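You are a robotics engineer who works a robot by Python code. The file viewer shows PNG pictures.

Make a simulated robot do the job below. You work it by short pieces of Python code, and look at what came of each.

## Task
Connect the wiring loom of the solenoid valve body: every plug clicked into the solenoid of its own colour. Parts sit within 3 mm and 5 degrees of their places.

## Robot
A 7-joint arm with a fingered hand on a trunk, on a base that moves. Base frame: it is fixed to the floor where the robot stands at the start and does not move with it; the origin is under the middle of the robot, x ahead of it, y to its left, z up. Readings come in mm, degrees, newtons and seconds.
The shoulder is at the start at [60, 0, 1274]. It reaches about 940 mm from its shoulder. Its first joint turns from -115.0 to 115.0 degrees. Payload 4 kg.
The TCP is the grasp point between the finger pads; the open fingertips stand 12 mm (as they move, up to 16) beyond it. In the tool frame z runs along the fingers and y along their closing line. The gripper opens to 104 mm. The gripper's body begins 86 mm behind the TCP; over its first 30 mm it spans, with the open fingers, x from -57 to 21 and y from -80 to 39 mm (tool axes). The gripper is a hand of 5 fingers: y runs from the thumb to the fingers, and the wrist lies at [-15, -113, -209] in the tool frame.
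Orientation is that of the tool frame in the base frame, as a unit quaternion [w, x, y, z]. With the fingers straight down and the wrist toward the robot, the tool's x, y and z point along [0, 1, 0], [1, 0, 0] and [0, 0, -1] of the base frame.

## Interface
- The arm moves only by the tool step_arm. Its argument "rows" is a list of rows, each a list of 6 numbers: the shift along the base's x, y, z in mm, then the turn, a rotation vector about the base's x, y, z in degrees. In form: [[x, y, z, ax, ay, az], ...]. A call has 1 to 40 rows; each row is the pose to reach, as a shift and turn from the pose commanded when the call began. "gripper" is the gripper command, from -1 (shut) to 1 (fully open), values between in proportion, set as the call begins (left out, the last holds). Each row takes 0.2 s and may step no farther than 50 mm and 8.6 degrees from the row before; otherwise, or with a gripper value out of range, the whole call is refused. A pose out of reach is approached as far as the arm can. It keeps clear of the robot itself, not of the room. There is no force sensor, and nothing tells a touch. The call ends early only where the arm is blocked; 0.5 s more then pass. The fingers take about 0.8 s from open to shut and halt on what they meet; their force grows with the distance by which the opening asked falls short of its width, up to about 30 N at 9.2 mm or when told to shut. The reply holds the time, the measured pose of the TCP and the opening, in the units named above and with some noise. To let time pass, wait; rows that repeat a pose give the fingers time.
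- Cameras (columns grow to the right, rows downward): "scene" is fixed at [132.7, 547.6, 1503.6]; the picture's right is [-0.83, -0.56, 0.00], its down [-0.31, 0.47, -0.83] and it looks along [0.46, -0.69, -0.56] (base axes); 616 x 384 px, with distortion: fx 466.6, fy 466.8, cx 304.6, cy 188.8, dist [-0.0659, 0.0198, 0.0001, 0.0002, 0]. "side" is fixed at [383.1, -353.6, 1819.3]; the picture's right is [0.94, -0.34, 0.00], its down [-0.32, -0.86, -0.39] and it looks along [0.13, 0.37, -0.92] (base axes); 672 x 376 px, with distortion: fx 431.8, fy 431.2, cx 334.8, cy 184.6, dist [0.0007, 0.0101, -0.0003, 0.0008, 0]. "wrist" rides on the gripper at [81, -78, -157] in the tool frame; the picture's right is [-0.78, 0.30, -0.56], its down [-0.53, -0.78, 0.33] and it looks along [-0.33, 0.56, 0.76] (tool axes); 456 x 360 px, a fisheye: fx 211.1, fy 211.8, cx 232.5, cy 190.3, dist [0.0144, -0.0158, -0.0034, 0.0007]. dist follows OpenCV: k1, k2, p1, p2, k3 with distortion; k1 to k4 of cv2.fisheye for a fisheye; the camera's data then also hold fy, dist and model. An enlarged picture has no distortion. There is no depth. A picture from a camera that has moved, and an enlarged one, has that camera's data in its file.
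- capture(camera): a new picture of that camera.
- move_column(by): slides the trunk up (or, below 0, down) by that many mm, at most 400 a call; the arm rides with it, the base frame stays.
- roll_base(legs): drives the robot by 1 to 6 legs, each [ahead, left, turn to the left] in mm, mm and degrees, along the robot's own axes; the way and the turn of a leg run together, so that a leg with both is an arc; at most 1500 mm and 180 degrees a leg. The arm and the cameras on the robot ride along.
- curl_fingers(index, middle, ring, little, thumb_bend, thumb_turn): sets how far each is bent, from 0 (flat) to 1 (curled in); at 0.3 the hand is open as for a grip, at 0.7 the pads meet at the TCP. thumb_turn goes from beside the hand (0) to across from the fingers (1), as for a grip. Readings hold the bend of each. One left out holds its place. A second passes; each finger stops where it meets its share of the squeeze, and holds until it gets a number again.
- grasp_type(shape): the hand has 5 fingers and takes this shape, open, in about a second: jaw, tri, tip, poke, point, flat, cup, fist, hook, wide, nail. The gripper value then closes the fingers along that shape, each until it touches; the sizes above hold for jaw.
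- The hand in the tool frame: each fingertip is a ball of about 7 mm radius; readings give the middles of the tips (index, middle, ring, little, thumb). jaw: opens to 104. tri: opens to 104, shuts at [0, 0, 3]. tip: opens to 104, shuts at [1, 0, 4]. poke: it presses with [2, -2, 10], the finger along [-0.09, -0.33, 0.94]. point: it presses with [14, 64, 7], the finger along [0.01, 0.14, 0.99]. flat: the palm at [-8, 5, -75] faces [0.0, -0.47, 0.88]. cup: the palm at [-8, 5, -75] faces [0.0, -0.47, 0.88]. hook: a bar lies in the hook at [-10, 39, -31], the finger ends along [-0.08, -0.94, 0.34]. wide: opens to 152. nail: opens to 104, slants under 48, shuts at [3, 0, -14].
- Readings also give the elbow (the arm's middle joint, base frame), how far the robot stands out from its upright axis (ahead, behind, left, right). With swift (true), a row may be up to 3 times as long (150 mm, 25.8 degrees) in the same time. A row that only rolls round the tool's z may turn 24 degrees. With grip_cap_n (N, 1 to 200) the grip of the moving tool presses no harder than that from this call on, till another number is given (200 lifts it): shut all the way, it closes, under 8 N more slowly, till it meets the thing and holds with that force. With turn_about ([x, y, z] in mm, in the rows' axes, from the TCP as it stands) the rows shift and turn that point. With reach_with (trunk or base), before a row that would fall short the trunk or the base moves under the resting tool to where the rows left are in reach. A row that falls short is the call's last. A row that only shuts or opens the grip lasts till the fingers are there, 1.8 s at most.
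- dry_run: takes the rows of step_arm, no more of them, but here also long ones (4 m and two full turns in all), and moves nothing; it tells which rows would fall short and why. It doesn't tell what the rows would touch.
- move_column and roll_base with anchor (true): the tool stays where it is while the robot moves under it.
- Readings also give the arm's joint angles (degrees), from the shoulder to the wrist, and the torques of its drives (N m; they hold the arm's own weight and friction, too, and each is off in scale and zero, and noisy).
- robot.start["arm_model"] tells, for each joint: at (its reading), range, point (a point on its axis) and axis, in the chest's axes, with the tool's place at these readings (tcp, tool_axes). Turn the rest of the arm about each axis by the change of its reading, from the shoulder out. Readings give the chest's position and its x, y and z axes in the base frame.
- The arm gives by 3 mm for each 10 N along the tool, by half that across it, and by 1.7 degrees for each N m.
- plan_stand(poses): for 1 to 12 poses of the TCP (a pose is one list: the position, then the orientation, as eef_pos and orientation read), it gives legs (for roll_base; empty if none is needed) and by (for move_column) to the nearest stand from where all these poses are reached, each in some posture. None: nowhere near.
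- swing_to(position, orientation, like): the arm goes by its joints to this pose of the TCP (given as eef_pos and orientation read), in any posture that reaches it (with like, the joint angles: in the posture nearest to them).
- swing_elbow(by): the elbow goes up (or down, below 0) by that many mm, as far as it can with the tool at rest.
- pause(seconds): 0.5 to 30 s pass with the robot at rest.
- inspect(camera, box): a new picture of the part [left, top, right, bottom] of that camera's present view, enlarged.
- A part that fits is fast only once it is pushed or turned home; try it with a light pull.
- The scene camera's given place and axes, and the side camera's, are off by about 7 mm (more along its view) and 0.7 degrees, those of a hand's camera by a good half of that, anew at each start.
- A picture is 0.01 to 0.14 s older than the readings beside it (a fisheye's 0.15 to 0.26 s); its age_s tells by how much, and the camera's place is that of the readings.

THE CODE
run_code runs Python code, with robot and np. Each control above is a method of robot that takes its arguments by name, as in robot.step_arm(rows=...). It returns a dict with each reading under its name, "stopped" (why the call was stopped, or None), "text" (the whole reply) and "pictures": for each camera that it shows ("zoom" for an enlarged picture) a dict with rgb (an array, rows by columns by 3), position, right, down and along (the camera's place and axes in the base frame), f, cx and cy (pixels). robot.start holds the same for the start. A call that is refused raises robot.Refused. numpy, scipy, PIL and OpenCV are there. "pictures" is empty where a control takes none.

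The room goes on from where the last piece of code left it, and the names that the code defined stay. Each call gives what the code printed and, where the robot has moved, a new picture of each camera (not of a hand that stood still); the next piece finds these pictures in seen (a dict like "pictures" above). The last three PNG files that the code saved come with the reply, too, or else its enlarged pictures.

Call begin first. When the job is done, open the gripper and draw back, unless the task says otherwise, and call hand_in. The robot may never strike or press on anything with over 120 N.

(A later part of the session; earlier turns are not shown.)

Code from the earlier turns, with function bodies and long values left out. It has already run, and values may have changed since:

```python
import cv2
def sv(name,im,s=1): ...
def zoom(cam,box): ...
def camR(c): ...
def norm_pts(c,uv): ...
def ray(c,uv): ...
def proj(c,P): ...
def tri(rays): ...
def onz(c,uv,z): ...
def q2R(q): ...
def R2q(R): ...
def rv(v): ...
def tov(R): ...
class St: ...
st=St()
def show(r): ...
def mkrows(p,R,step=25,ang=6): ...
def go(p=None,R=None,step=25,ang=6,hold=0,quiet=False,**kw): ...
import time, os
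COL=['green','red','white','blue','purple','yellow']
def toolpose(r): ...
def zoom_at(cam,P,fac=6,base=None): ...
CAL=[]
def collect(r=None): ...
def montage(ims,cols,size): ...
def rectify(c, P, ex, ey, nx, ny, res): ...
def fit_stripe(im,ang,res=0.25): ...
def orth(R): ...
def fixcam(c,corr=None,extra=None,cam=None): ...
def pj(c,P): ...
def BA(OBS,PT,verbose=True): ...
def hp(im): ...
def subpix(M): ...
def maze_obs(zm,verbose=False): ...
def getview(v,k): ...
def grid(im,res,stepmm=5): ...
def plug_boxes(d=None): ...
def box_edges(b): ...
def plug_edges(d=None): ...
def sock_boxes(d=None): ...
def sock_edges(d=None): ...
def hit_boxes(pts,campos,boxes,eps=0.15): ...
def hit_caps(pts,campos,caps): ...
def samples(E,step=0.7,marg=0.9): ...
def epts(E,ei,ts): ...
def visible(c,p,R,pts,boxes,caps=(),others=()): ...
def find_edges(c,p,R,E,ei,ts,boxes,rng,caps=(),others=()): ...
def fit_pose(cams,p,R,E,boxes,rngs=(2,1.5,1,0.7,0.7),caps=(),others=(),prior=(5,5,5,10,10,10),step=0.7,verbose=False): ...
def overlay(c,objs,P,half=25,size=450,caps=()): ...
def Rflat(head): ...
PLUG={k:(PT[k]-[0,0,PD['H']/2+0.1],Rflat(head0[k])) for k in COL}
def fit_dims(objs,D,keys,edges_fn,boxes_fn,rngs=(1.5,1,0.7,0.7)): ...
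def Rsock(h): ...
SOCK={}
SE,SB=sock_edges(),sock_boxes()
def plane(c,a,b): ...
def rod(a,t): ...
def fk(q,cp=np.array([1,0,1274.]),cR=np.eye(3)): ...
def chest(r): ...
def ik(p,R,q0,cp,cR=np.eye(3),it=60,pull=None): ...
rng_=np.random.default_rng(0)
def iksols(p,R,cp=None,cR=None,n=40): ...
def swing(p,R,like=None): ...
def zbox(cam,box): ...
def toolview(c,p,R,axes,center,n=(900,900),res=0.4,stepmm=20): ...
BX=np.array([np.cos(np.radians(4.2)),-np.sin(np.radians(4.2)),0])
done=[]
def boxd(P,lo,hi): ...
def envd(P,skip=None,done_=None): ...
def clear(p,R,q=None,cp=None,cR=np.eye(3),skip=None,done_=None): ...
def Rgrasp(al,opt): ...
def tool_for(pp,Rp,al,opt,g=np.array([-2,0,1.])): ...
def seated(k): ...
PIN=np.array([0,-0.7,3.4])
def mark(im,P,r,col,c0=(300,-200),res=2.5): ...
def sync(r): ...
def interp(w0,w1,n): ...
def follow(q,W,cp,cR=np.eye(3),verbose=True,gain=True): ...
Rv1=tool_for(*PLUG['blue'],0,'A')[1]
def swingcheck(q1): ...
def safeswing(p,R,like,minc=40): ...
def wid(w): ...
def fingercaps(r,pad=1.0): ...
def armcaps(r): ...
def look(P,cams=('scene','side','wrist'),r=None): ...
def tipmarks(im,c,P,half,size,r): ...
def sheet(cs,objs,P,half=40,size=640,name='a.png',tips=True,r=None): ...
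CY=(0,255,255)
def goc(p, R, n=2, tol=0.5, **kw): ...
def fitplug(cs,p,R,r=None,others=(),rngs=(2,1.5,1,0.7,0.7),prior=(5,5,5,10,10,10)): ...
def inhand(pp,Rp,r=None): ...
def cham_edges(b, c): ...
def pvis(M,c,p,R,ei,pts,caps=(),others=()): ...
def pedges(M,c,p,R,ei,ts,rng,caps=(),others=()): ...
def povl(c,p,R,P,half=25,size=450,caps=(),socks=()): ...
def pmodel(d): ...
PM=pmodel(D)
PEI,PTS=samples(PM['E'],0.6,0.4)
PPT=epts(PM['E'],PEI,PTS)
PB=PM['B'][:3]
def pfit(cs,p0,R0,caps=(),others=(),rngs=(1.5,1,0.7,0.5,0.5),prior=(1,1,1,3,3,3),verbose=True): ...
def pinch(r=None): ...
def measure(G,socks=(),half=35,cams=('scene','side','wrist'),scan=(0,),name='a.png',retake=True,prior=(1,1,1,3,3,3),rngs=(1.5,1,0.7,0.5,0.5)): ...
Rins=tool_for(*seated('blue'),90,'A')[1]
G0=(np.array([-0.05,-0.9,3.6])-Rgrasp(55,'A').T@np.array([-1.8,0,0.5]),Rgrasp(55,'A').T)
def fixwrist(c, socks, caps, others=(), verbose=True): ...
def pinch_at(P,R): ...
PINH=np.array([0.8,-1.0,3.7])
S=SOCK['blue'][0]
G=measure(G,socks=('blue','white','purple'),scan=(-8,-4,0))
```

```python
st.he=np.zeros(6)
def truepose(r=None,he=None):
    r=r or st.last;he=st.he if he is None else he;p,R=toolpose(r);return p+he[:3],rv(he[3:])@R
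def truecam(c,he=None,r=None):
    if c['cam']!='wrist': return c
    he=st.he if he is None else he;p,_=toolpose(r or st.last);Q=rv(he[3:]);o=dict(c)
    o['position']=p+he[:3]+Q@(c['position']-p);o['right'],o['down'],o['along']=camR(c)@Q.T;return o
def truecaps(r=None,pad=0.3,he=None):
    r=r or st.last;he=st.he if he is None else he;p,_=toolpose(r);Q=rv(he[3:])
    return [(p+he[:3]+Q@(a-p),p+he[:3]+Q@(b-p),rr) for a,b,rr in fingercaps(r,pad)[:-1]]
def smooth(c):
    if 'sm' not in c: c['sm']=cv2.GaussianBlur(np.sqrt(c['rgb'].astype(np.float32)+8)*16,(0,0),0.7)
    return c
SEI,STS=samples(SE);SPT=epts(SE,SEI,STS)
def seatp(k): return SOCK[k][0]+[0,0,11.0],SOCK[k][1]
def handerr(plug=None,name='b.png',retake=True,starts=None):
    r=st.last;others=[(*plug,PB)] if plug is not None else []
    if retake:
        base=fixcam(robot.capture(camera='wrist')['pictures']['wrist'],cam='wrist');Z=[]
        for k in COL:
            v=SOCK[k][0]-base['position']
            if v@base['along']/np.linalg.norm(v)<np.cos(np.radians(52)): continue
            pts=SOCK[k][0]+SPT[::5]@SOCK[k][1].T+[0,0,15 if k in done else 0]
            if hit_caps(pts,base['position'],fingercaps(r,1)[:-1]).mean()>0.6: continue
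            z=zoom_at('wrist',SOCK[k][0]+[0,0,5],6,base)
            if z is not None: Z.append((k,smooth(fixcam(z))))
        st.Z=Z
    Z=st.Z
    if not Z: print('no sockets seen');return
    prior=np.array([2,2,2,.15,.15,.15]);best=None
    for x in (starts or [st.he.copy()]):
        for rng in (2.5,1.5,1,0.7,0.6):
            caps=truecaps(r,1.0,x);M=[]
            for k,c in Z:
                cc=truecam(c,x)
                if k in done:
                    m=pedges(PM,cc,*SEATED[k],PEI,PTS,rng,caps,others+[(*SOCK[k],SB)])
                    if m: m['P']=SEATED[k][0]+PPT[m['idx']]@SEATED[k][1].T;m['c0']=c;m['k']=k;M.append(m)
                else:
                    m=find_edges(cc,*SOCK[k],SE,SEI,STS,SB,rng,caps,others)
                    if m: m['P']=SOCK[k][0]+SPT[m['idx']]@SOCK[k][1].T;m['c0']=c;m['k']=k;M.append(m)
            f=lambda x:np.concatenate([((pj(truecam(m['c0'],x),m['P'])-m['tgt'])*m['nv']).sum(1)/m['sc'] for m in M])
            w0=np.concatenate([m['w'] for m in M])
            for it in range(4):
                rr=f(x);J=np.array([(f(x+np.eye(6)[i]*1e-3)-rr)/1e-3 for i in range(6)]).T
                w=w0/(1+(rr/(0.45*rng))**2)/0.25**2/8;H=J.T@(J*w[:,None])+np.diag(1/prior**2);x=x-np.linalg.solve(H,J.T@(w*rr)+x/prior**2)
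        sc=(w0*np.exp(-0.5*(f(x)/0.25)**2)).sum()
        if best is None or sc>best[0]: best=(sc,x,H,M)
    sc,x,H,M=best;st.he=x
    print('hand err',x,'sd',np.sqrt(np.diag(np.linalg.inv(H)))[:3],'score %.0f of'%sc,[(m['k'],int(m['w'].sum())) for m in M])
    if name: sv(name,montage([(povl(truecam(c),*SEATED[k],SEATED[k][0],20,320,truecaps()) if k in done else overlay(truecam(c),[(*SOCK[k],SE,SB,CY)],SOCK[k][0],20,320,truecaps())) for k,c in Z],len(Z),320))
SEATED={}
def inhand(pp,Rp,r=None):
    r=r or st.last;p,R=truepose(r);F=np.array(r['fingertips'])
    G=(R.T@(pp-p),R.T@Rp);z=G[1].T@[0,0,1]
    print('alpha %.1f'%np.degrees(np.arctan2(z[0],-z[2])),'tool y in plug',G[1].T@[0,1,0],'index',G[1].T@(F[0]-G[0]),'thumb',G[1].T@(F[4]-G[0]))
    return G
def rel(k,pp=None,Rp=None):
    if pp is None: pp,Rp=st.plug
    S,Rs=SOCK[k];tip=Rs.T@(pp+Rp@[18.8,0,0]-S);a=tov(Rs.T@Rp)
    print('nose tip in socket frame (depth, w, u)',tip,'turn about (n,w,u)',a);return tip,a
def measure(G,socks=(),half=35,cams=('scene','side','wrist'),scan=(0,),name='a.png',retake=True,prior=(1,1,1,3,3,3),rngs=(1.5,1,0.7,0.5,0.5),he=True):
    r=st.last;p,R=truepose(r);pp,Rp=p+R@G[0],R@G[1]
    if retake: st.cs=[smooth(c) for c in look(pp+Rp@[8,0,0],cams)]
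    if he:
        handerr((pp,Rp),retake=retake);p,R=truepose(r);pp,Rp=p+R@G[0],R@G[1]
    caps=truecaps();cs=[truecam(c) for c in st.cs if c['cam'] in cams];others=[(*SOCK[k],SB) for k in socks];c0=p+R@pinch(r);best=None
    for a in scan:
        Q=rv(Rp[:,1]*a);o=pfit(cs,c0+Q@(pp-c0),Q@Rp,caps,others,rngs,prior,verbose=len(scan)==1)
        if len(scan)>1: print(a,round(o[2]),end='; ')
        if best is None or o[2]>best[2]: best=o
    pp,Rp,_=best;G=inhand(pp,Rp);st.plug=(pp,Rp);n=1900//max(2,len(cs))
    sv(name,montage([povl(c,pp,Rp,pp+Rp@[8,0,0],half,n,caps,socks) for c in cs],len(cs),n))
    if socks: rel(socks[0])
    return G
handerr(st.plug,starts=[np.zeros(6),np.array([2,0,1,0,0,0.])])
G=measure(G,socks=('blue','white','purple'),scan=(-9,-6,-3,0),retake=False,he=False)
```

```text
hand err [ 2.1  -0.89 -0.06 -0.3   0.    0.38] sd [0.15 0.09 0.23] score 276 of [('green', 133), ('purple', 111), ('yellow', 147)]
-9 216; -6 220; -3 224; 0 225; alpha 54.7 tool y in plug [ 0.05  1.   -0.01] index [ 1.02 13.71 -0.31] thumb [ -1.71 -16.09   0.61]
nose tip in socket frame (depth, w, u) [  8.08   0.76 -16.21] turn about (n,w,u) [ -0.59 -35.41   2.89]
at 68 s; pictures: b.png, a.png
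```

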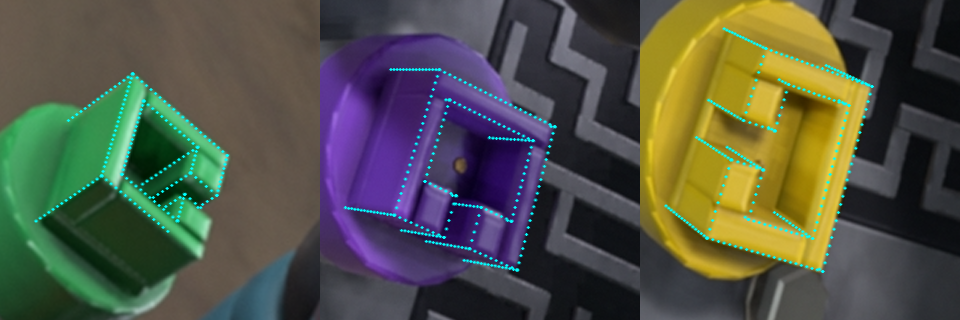

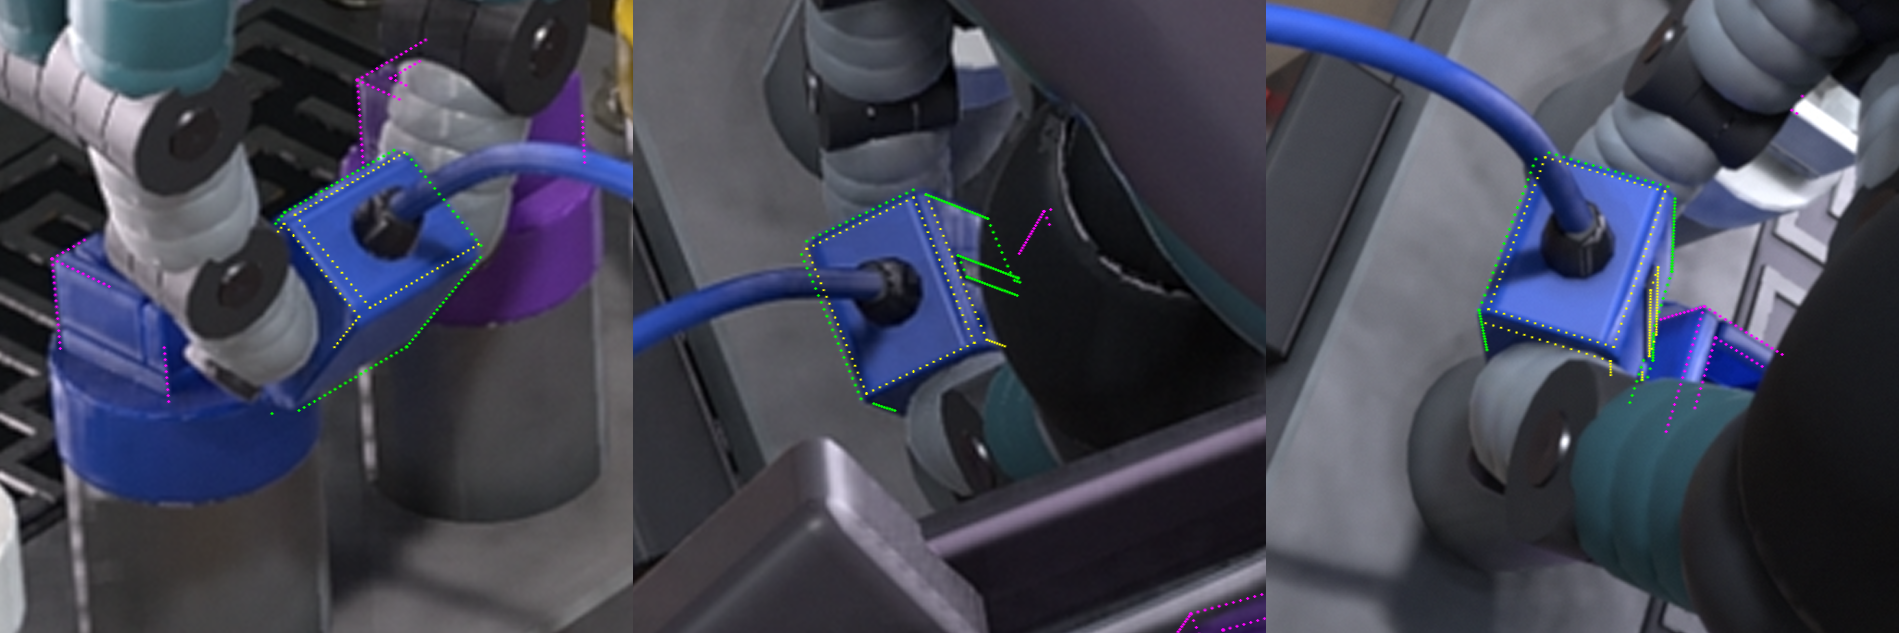

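```python
def pivotG(G,a):
    c0=pinch();Q=rv(G[1][:,1]*a);return (c0+Q@(G[0]-c0),Q@G[1])
go(st.p+[0,0,1.5],quiet=True)
r=go(st.p+BX*7+[0,0,1.2],step=1.5,hold=1);print(r['fingertips'])
G=measure(G,socks=('blue','white','purple'),scan=(0,5,10,15,20))
```

```text
t 69.6 pos [714.6, -86.0, 965.1] dp [-1.66  1.48  0.96] dR [ 0.25  0.2  -0.09] w 14.1 q [43.9, 82.7, 60.7, 69.6, -30.1, 56.3, -86.6] stop None
[[1.1, 13.3, 4.4], [-7.7, -1.9, -58.1], [-25.2, -4.5, -65.5], [-37.2, -5.9, -69.8], [0.7, -16.4, 3.3]]
hand err [ 1.6  -1.33 -1.5  -0.03  0.   -0.03] sd [0.14 0.08 0.22] score 317 of [('green', 161), ('purple', 119), ('yellow', 149)]
0 189; 5 188; 10 198; 15 207; 20 145; alpha 67.5 tool y in plug [0.05 1.   0.04] index [ 2.07 14.12  0.77] thumb [ -0.39 -15.5    0.49]
nose tip in socket frame (depth, w, u) [  7.65   1.23 -15.63] turn about (n,w,u) [ -2.2  -22.47   2.87]
at 70 s; pictures: scene, wrist, side, b.png, a.png
```

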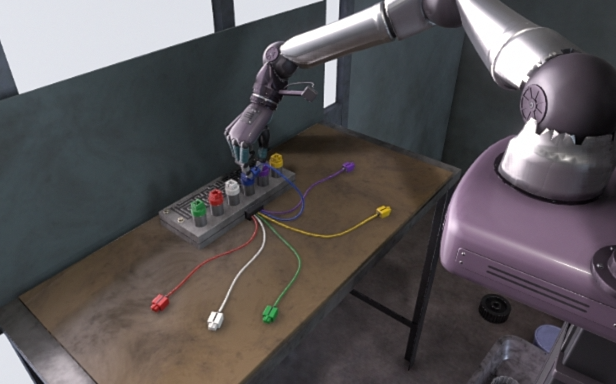

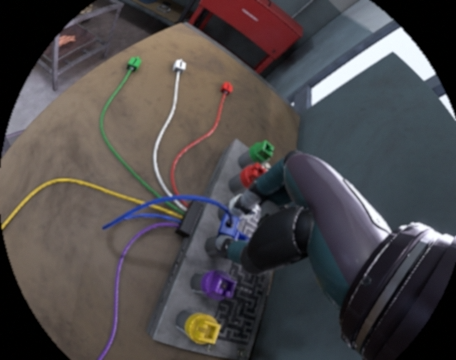

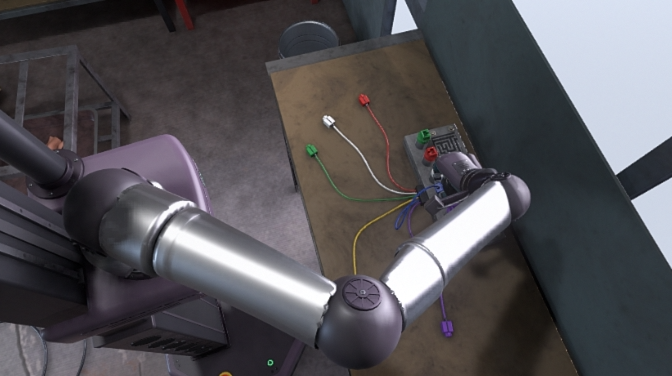

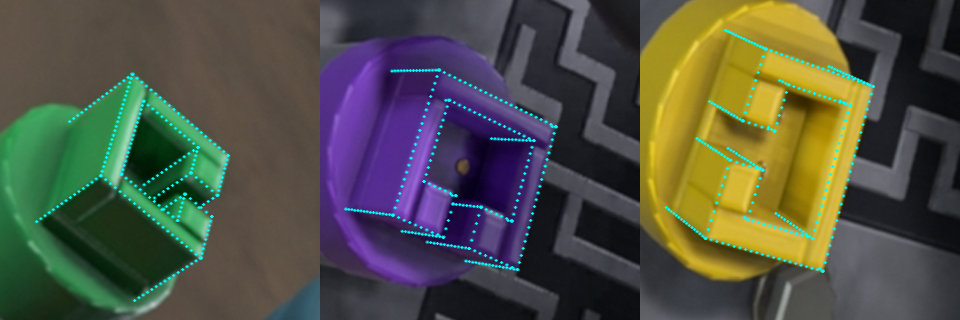

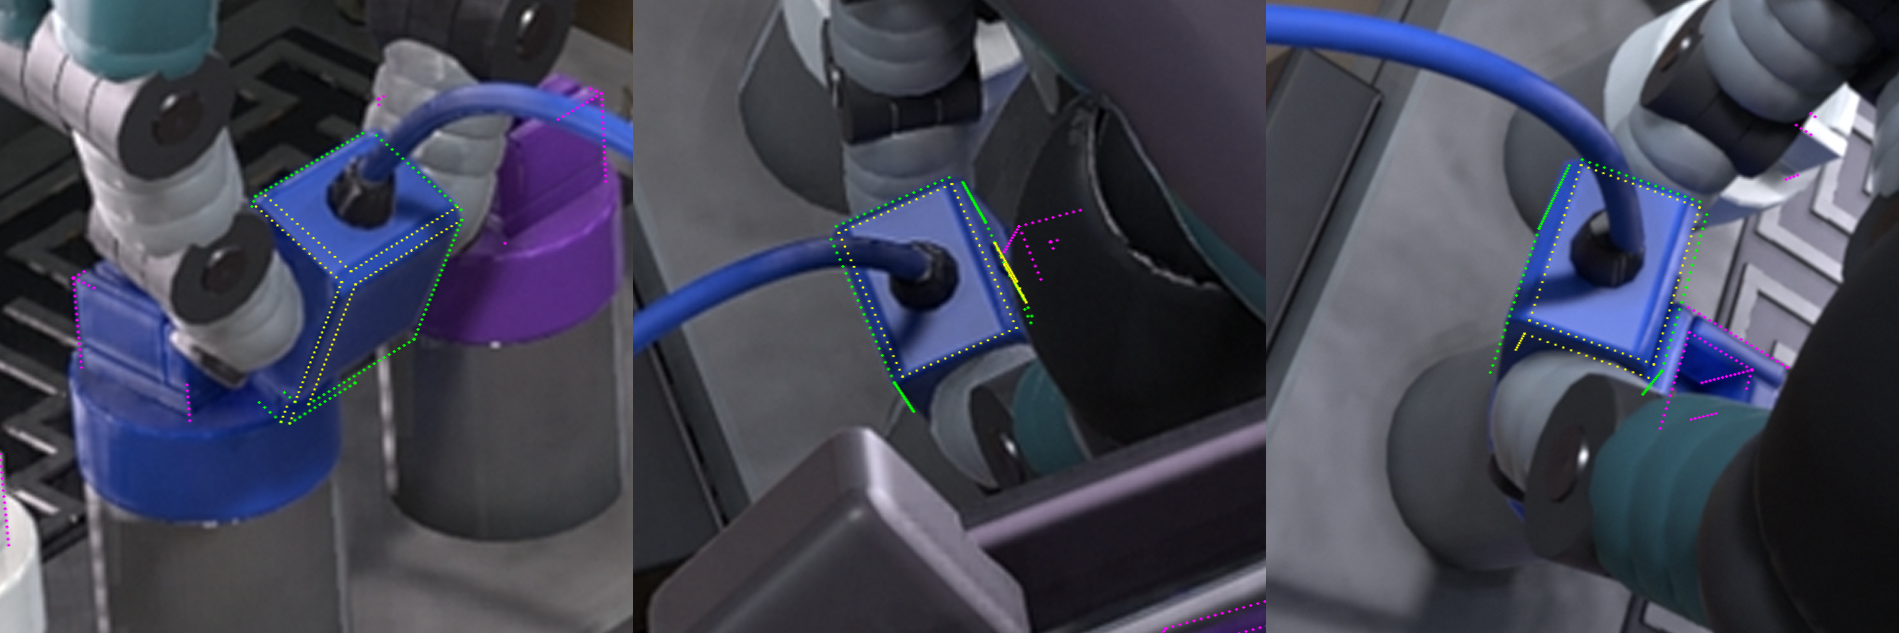

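```python
r=go(st.p+BX*7.5+[0,0,2.8],step=1.5,hold=1);print(r['fingertips'])
G=measure(G,socks=('blue','white','purple'),scan=(10,15,20,25,30))
```

```text
t 71.3 pos [722.5, -87.7, 967.1] dp [-1.24  0.33  0.16] dR [ 0.25  0.2  -0.2 ] w 14.4 q [43.1, 82.9, 60.9, 67.6, -29.8, 57.4, -86.9] stop None
[[1.1, 13.3, 4.4], [-7.7, -1.9, -58.1], [-25.2, -4.5, -65.5], [-37.2, -5.9, -69.8], [1.4, -15.1, 2.5]]
hand err [ 1.45 -1.06 -0.91 -0.06 -0.01 -0.07] sd [0.12 0.07 0.18] score 415 of [('green', 164), ('red', 100), ('blue', 22), ('purple', 126), ('yellow', 152)]
10 192; 15 184; 20 194; 25 188; 30 131; alpha 86.8 tool y in plug [0.01 1.   0.03] index [ 2.49 14.15  1.66] thumb [  0.33 -14.2    0.48]
nose tip in socket frame (depth, w, u) [  5.29  -0.43 -14.46] turn about (n,w,u) [-1.43 -3.23  0.72]
at 71 s; pictures: scene, wrist, side, b.png, a.png
```

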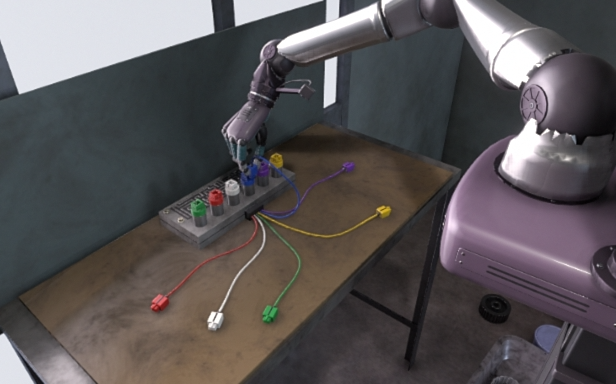

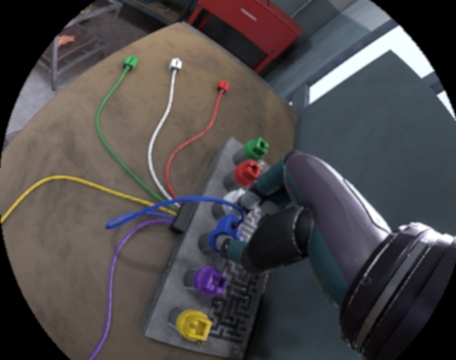

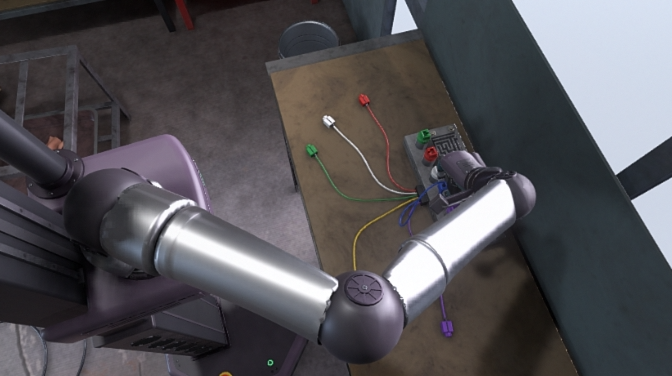

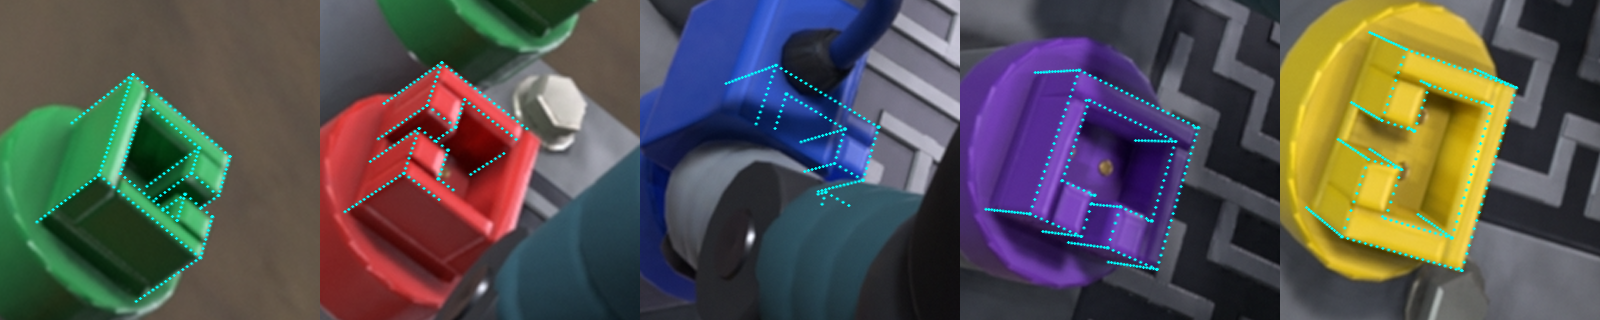

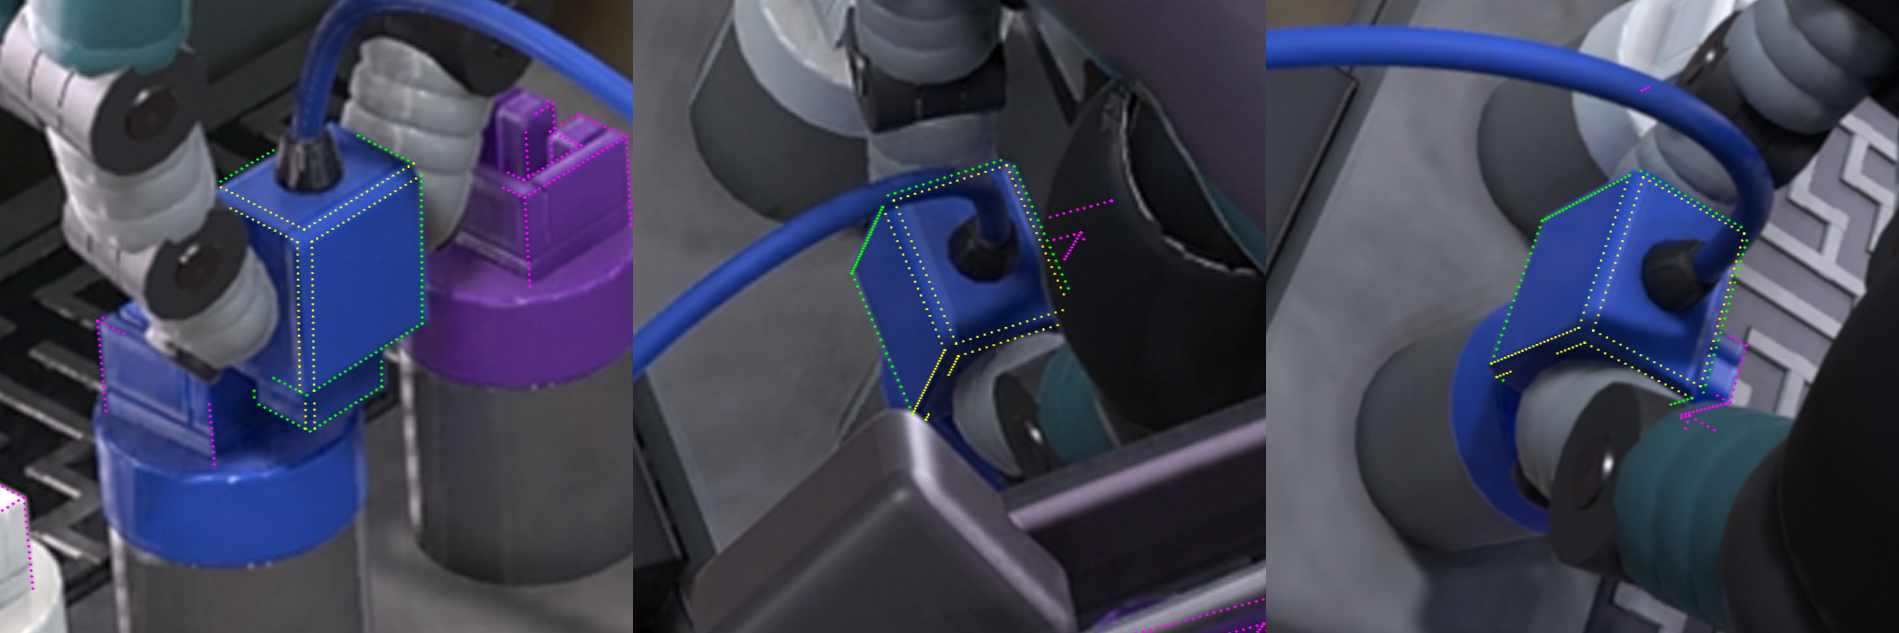

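```python
def align(k,depth,off=(0,0),step=3,hold=1,**kw):
    # command increment that brings the measured plug to the socket axis with its nose tip at this depth
    pp,Rp=st.plug;S,Rs=SOCK[k];p,R=truepose();Q=Rs@Rp.T
    pd=S+Rs@[depth-18.8,off[0],off[1]];pn=pd+Q@(p-pp)
    print('move',pn-p,tov(Q))
    r=go(st.p+(pn-p),Q@st.R,step=step,ang=2,hold=hold,**kw);st.plug=(pd,Rs.copy());return r
go(st.p-BX*3,step=3,quiet=True)
go(st.p+[0,0,10],step=4,gripper=-1,grip_cap_n=20,hold=2)
st.plug=(st.plug[0]-BX*3+[0,0,10],st.plug[1])
r=align('blue',-4);print(r['fingertips'])
G=measure(G,socks=('blue','white','purple'),scan=(-4,0,4))
```

```text
t 73.1 pos [721.5, -88.0, 977.7] dp [ 0.75 -0.19  0.76] dR [ 0.13  0.09 -0.2 ] w 12.2 q [43.6, 81.6, 61.2, 68.9, -29.5, 57.4, -86.3] stop None
move [18.67 -0.74 -0.94] [-0.49  3.27 -1.43]
t 75.2 pos [740.0, -89.1, 975.9] dp [ 0.58 -0.55 -0.1 ] dR [ 0.17 -0.07  0.08] w 12.1 q [39.4, 82.9, 60.3, 61.1, -28.3, 62.2, -84.9] stop None
[[1.3, 11.9, 4.3], [-7.7, -1.9, -58.1], [-25.2, -4.5, -65.5], [-37.2, -5.9, -69.8], [-0.4, -15.1, 2.8]]
hand err [ 1.73 -0.87  0.05 -0.07 -0.04 -0.1 ] sd [0.1  0.07 0.15] score 587 of [('green', 163), ('red', 166), ('white', 129), ('blue', 67), ('purple', 118), ('yellow', 126)]
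-4 174; 0 171; 4 159; alpha 85.8 tool y in plug [ 0.03  1.   -0.01] index [ 1.87 12.22  1.75] thumb [ -0.22 -14.71   3.81]
nose tip in socket frame (depth, w, u) [-3.84  0.31  1.7 ] turn about (n,w,u) [ 2.24 -1.27  0.95]
at 76 s; pictures: scene, wrist, side, b.png, a.png
```

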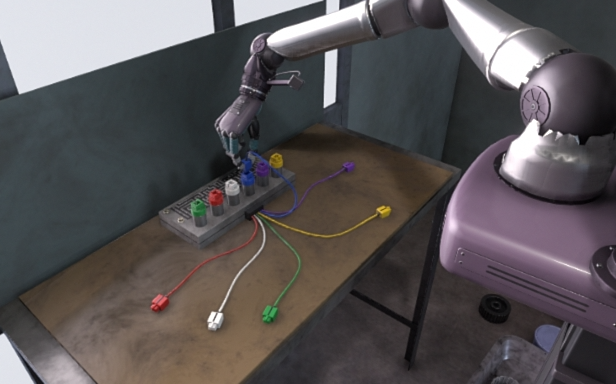

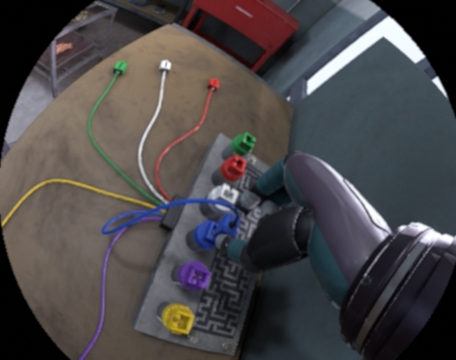

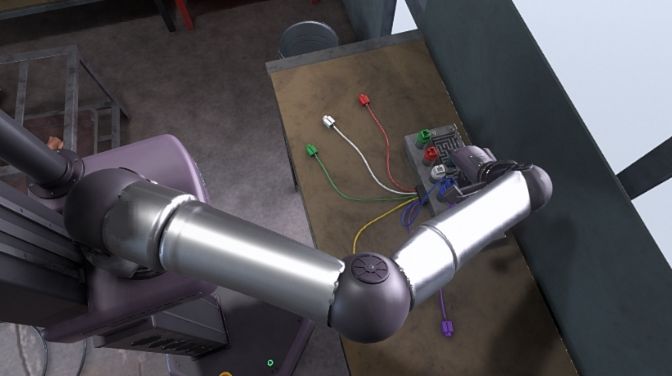

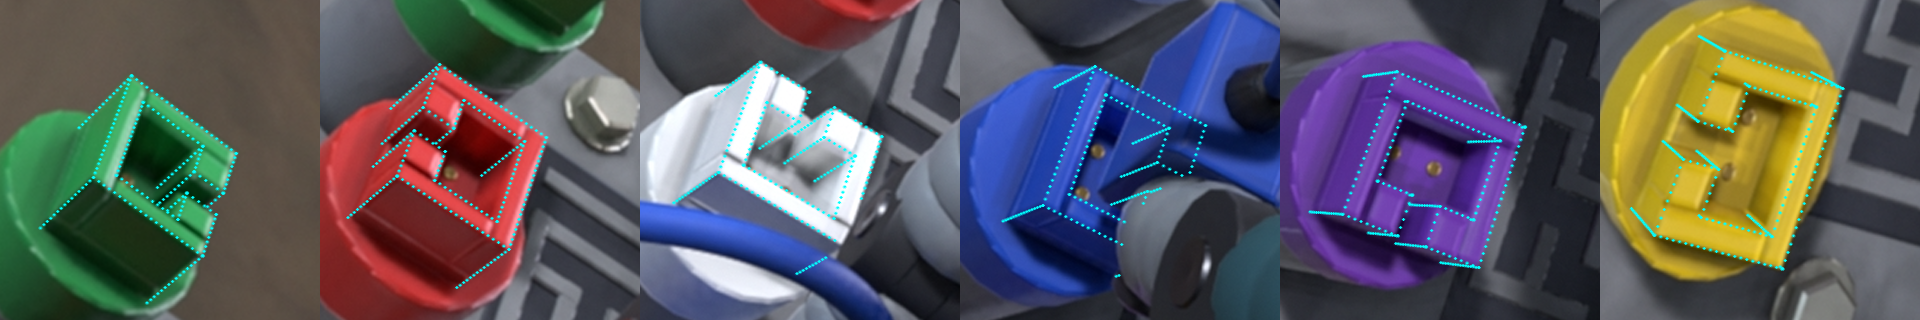

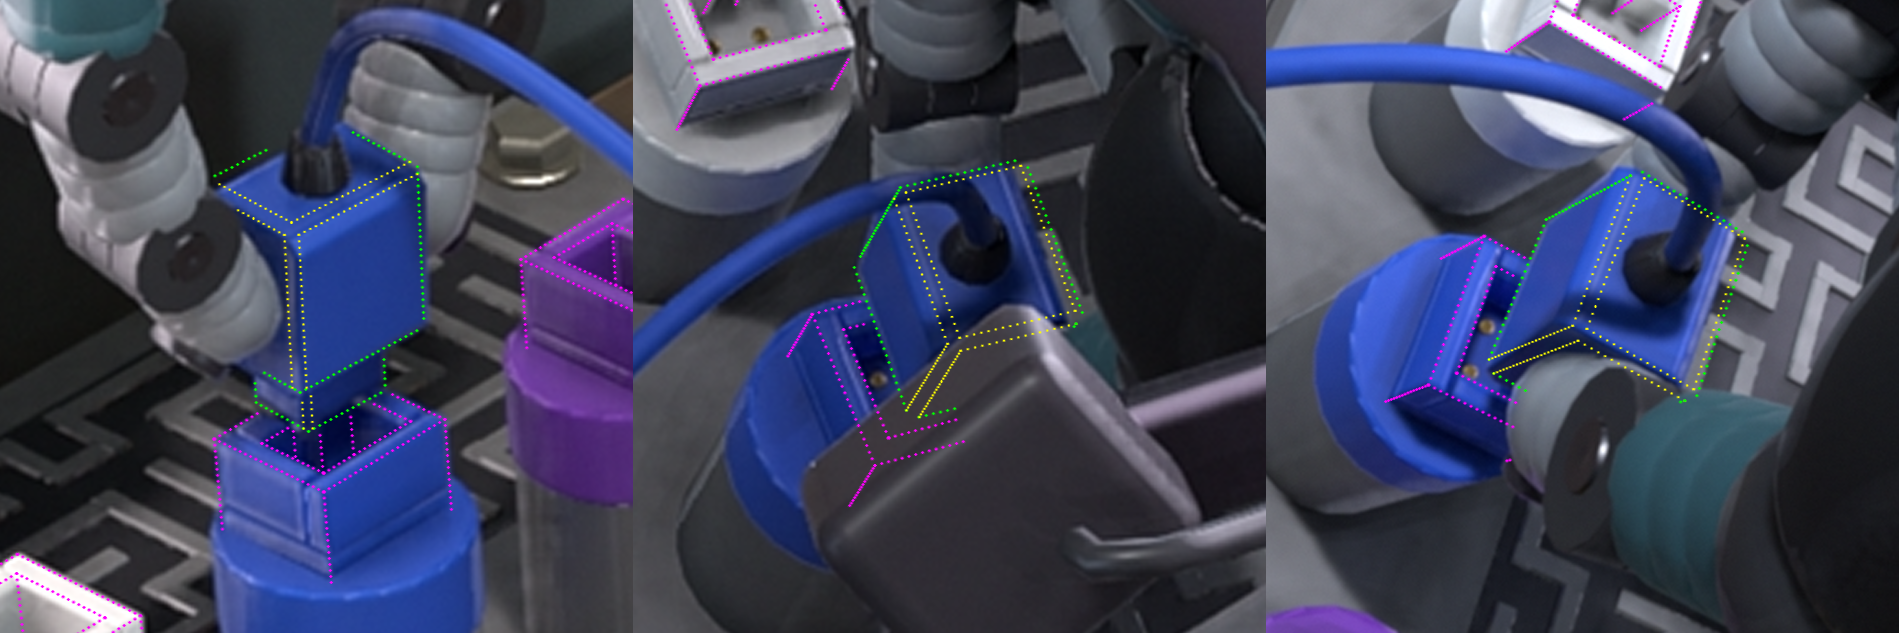

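```python
def capsfor(c):
    caps=truecaps()
    if c['cam']!='wrist':
        p,R=truepose();caps=caps+[(p+R@[85,-81,-167],p+R@[85,-81,-168],21),(p+R@[85,-81,-167],p+R@[0,-72,-152],8)]
    return caps
def pfit(cs,p0,R0,caps=(),others=(),rngs=(1.5,1,0.7,0.5,0.5),prior=(1,1,1,3,3,3),verbose=True):
    x=np.zeros(6);prior=np.array(prior,float);CP=[capsfor(c) for c in cs]
    for rng in rngs:
        p=p0+x[:3];R=rv(x[3:])@R0
        M=[m for m in (pedges(PM,c,p,R,PEI,PTS,rng,cp_,others) for c,cp_ in zip(cs,CP)) if m]
        def f(x):
            p=p0+x[:3];R=rv(x[3:])@R0
            return np.concatenate([((pj(m['c'],p+PPT[m['idx']]@R.T)-m['tgt'])*m['nv']).sum(1)/m['sc'] for m in M])
        w0=np.concatenate([m['w'] for m in M])
        for it in range(4):
            r=f(x);J=np.array([(f(x+np.eye(6)[i]*1e-3)-r)/1e-3 for i in range(6)]).T
            w=w0/(1+(r/(0.45*rng))**2)/0.25**2/8
            H=J.T@(J*w[:,None])+np.diag(1/prior**2);x=x-np.linalg.solve(H,J.T@(w*r)+x/prior**2)
    r=f(x);score=(w0*np.exp(-0.5*(r/0.25)**2)).sum()
    return p0+x[:3],rv(x[3:])@R0,score,np.sqrt(np.diag(np.linalg.inv(H))),[int(m['w'].sum()) for m in M]
def measure(G,socks=(),half=30,cams=('scene','side','wrist'),scan=(-6,-3,0,3,6),name='a.png',retake=True,prior=(1.5,1.5,1.5,4,4,4),rngs=(1.5,1,0.7,0.5),he=True,nrand=12):
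    r=st.last;p,R=truepose(r);pp,Rp=p+R@G[0],R@G[1]
    if retake: st.cs=[smooth(c) for c in look(pp+Rp@[8,0,0],cams)]
    if he:
        handerr((pp,Rp),retake=retake,name=None);p,R=truepose(r);pp,Rp=p+R@G[0],R@G[1]
    cs=[truecam(c) for c in st.cs if c['cam'] in cams];others=[(*SOCK[k],SB) for k in socks];c0=p+R@pinch(r);res=[]
    for a in scan:
        Q=rv(Rp[:,1]*a);res.append(pfit(cs,c0+Q@(pp-c0),Q@Rp,(),others,rngs,prior))
    for i in range(nrand):
        b=max(res,key=lambda o:o[2]);res.append(pfit(cs,b[0]+rng_.normal(size=3)*0.6,rv(rng_.normal(size=3)*2)@b[1],(),others,(1,0.7,0.5,0.5),prior))
    res.sort(key=lambda o:-o[2]);pp,Rp,sc,sd,nn=res[0]
    print('scores',[round(o[2]) for o in res[:8]],'n',nn,'sd',sd,'spread of top tips',np.std([o[0]+o[1]@[18.8,0,0] for o in res[:5]],0))
    G=inhand(pp,Rp);st.plug=(pp,Rp);n=1900//max(2,len(cs))
    sv(name,montage([povl(c,pp,Rp,pp+Rp@[8,0,0],half,n,capsfor(c),socks) for c in cs],len(cs),n))
    if socks: rel(socks[0])
    return G
t0=time.time()
G=measure(G,socks=('blue','white','purple'),scan=(-9,-6,-3,0),retake=False,he=False);print(time.time()-t0)
```

```text
scores [212, 212, 211, 211, 211, 211, 210, 210] n [130, 52, 99] sd [0.1  0.1  0.13 0.68 0.49 0.77] spread of top tips [0.02 0.04 0.01]
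alpha 79.6 tool y in plug [-0.02  1.   -0.01] index [ 1.64 12.4   2.41] thumb [  0.96 -14.6    4.61]
nose tip in socket frame (depth, w, u) [-4.01 -0.66  2.85] turn about (n,w,u) [ 2.3  -7.44 -1.69]
15.974551677703857
at 76 s; pictures: a.png
```

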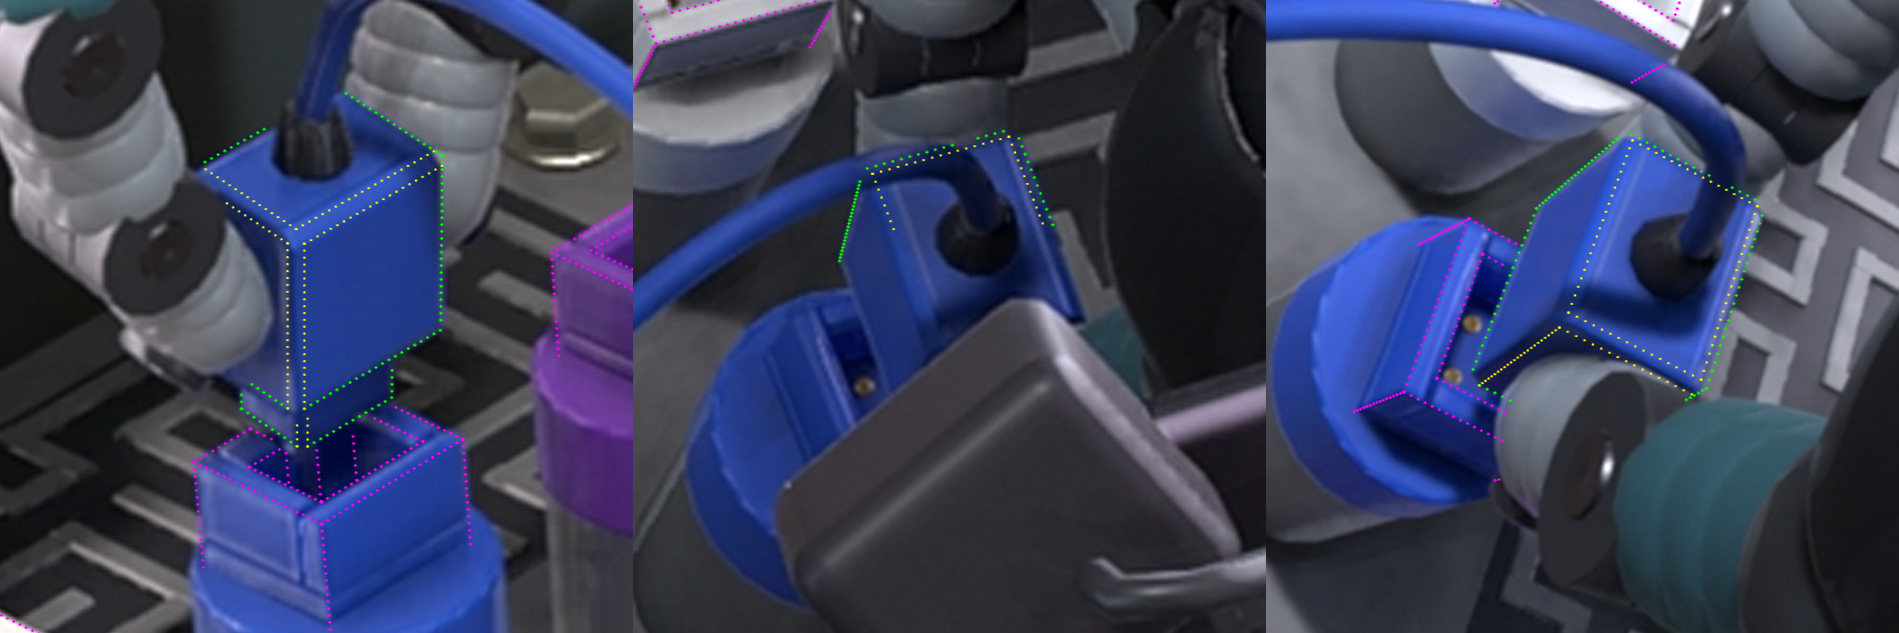

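```python
r=align('blue',-2.5);print(r['fingertips'],clear(*toolpose(r),r['joint angles'],*chest(r)))
G=measure(G,socks=('blue','white','purple'))
```

```text
move [-0.12  0.18 -1.91] [2.22 7.3  2.3 ]
t 77.0 pos [739.1, -87.5, 973.8] dp [-0.2   0.88 -0.29] dR [-0.34  0.14  0.12] w 12.0 q [34.1, 86.4, 60.0, 49.3, -25.9, 74.6, -85.8] stop None
[[1.3, 11.9, 4.3], [-7.7, -1.9, -58.1], [-25.2, -4.5, -65.5], [-37.2, -5.9, -69.8], [1.0, -15.0, 2.9]] (27.4, 'white', 5)
hand err [ 3.01  0.02  0.33  0.01 -0.05 -0.18] sd [0.09 0.07 0.17] score 497 of [('green', 158), ('red', 167), ('white', 96), ('blue', 40), ('purple', 117), ('yellow', 120)]
scores [251, 249, 249, 248, 248, 248, 247, 242] n [144, 102, 101] sd [0.08 0.1  0.13 0.66 0.43 0.56] spread of top tips [0.03 0.02 0.02]
alpha 79.6 tool y in plug [-0.03  1.   -0.05] index [ 1.03 14.52  1.34] thumb [  0.42 -12.35   3.18]
nose tip in socket frame (depth, w, u) [-2.13 -0.02  0.79] turn about (n,w,u) [ 2.22  0.15 -0.9 ]
at 77 s; pictures: scene, wrist, side, a.png
```

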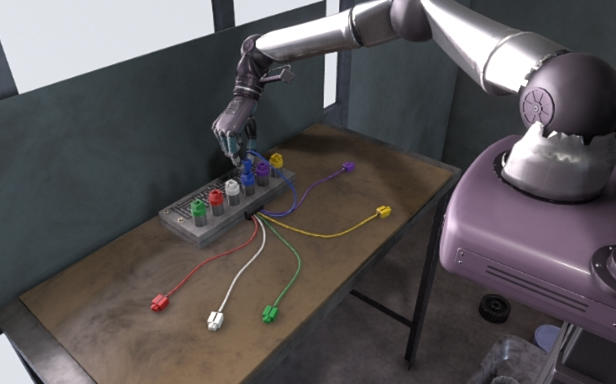

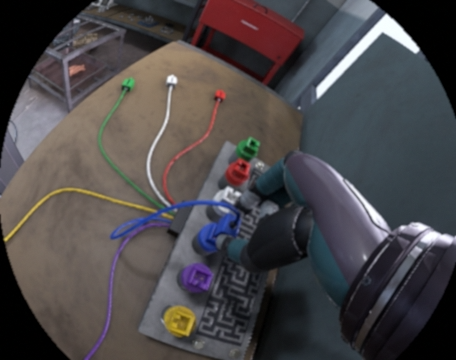

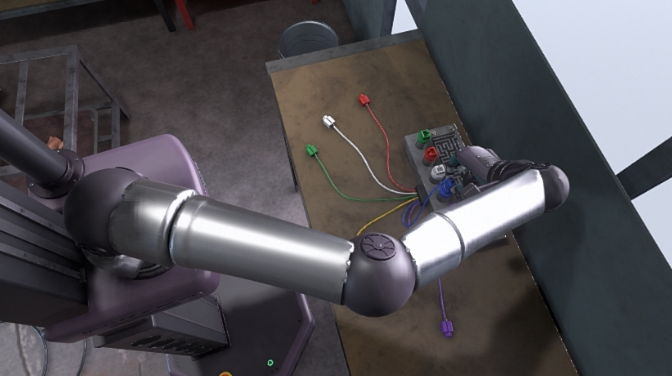

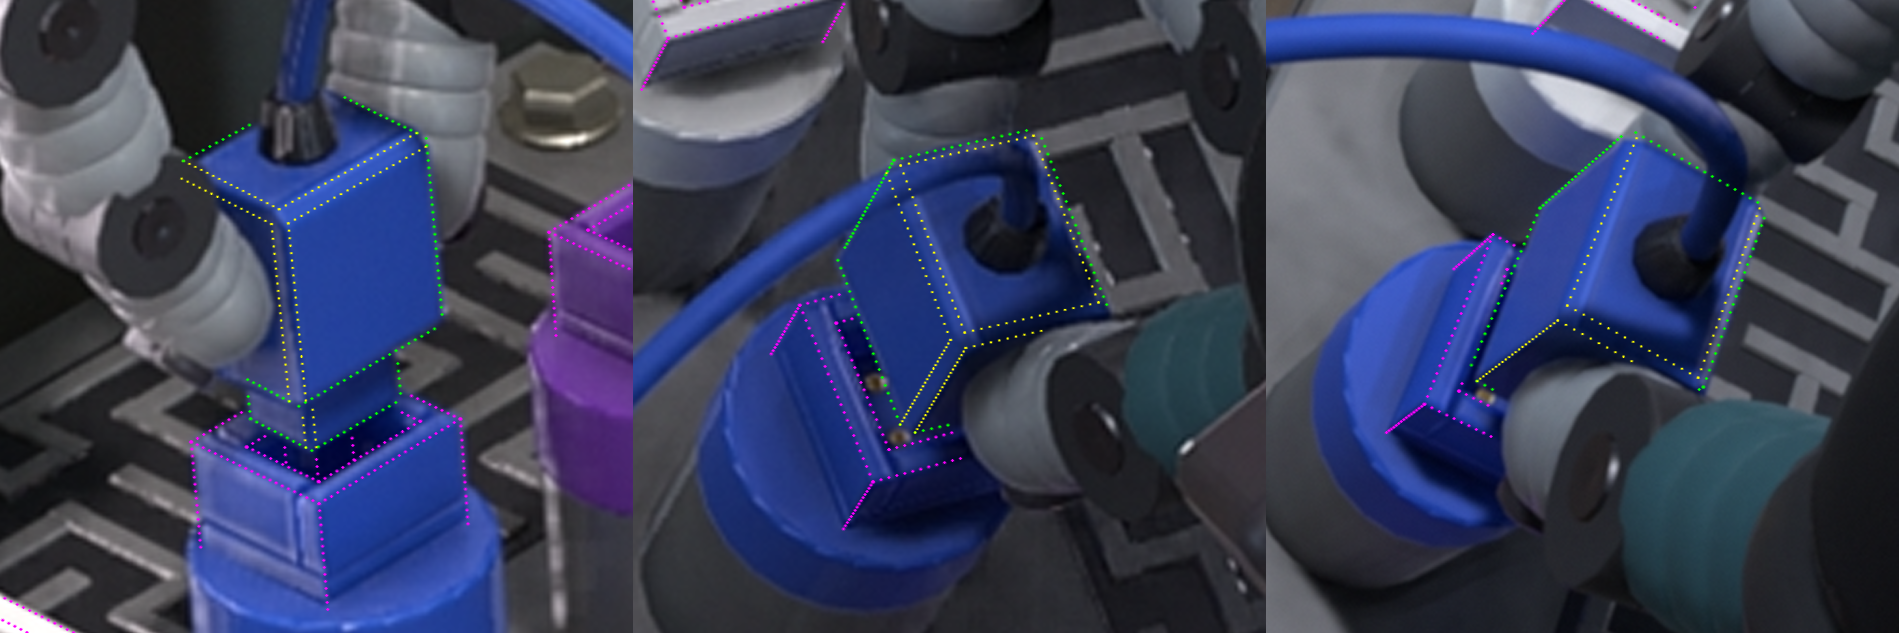

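```python
# nominal camera mount in the tool frame, to take the hand pose from the picture's own data
p_,R_=toolpose(CAL[0]['r']);HE_R=np.mean([orth(camR(d['W']))@toolpose(d['r'])[1] for d in CAL],0);HE_R=orth(HE_R)
HE_p=np.mean([toolpose(d['r'])[1].T@(d['W']['position']-toolpose(d['r'])[0]) for d in CAL],0);print(HE_p)
def refresh():
    w=robot.capture(camera='wrist')['pictures']['wrist'];R=orth(camR(w)).T@HE_R;p=w['position']-R@HE_p
    d=p-np.array(st.last['eef_pos'])
    if np.linalg.norm(d)>0.3: print('settled by',d)
    st.last=dict(st.last);st.last['eef_pos']=p.tolist();st.last['orientation']=R2q(R)
_measure=measure
def measure(G,**kw):
    if kw.get('retake',True): refresh()
    return _measure(G,**kw)
refresh()
r=align('blue',-2.0,hold=3)
r=go(st.p+[0,0,-5],step=1,hold=3);print(r['fingertips'])
G=measure(G,socks=('blue','white','purple'))
```

```text
[  80.85  -78.09 -156.81]
settled by [-0.99 -1.99  0.33]
move [-0.89 -0.13 -0.11] [ 0.89 -0.22  2.22]
t 78.1 pos [738.6, -87.8, 973.5] dp [ 0.19  0.71 -0.48] dR [-0.04  0.18 -0.36] w 12.0 q [33.7, 87.1, 60.4, 47.7, -25.7, 76.5, -88.1] stop None
t 79.8 pos [738.8, -89.2, 971.4] dp [ 0.39 -0.69  2.42] dR [ 0.07  0.18 -0.37] w 12.1 q [33.5, 87.5, 60.3, 47.2, -25.7, 76.5, -88.3] stop None
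[[1.3, 11.9, 4.3], [-7.7, -1.9, -58.1], [-25.2, -4.5, -65.5], [-37.2, -5.9, -69.8], [1.0, -15.0, 2.9]]
settled by [-1.67  0.34 -1.2 ]
hand err [ 3.37 -0.96  1.02 -0.02 -0.04 -0.06] sd [0.09 0.07 0.19] score 462 of [('green', 160), ('red', 147), ('white', 77), ('blue', 16), ('purple', 118), ('yellow', 128)]
scores [240, 237, 237, 232, 231, 230, 230, 229] n [117, 116, 103] sd [0.08 0.1  0.14 0.66 0.48 0.69] spread of top tips [0.05 0.09 0.04]
alpha 81.1 tool y in plug [-0.02  1.   -0.  ] index [ 1.29 12.66  1.15] thumb [  0.47 -14.25   1.8 ]
nose tip in socket frame (depth, w, u) [ 0.62 -0.24 -0.23] turn about (n,w,u) [-2.33  1.54  0.69]
at 80 s; pictures: scene, wrist, side, a.png
```

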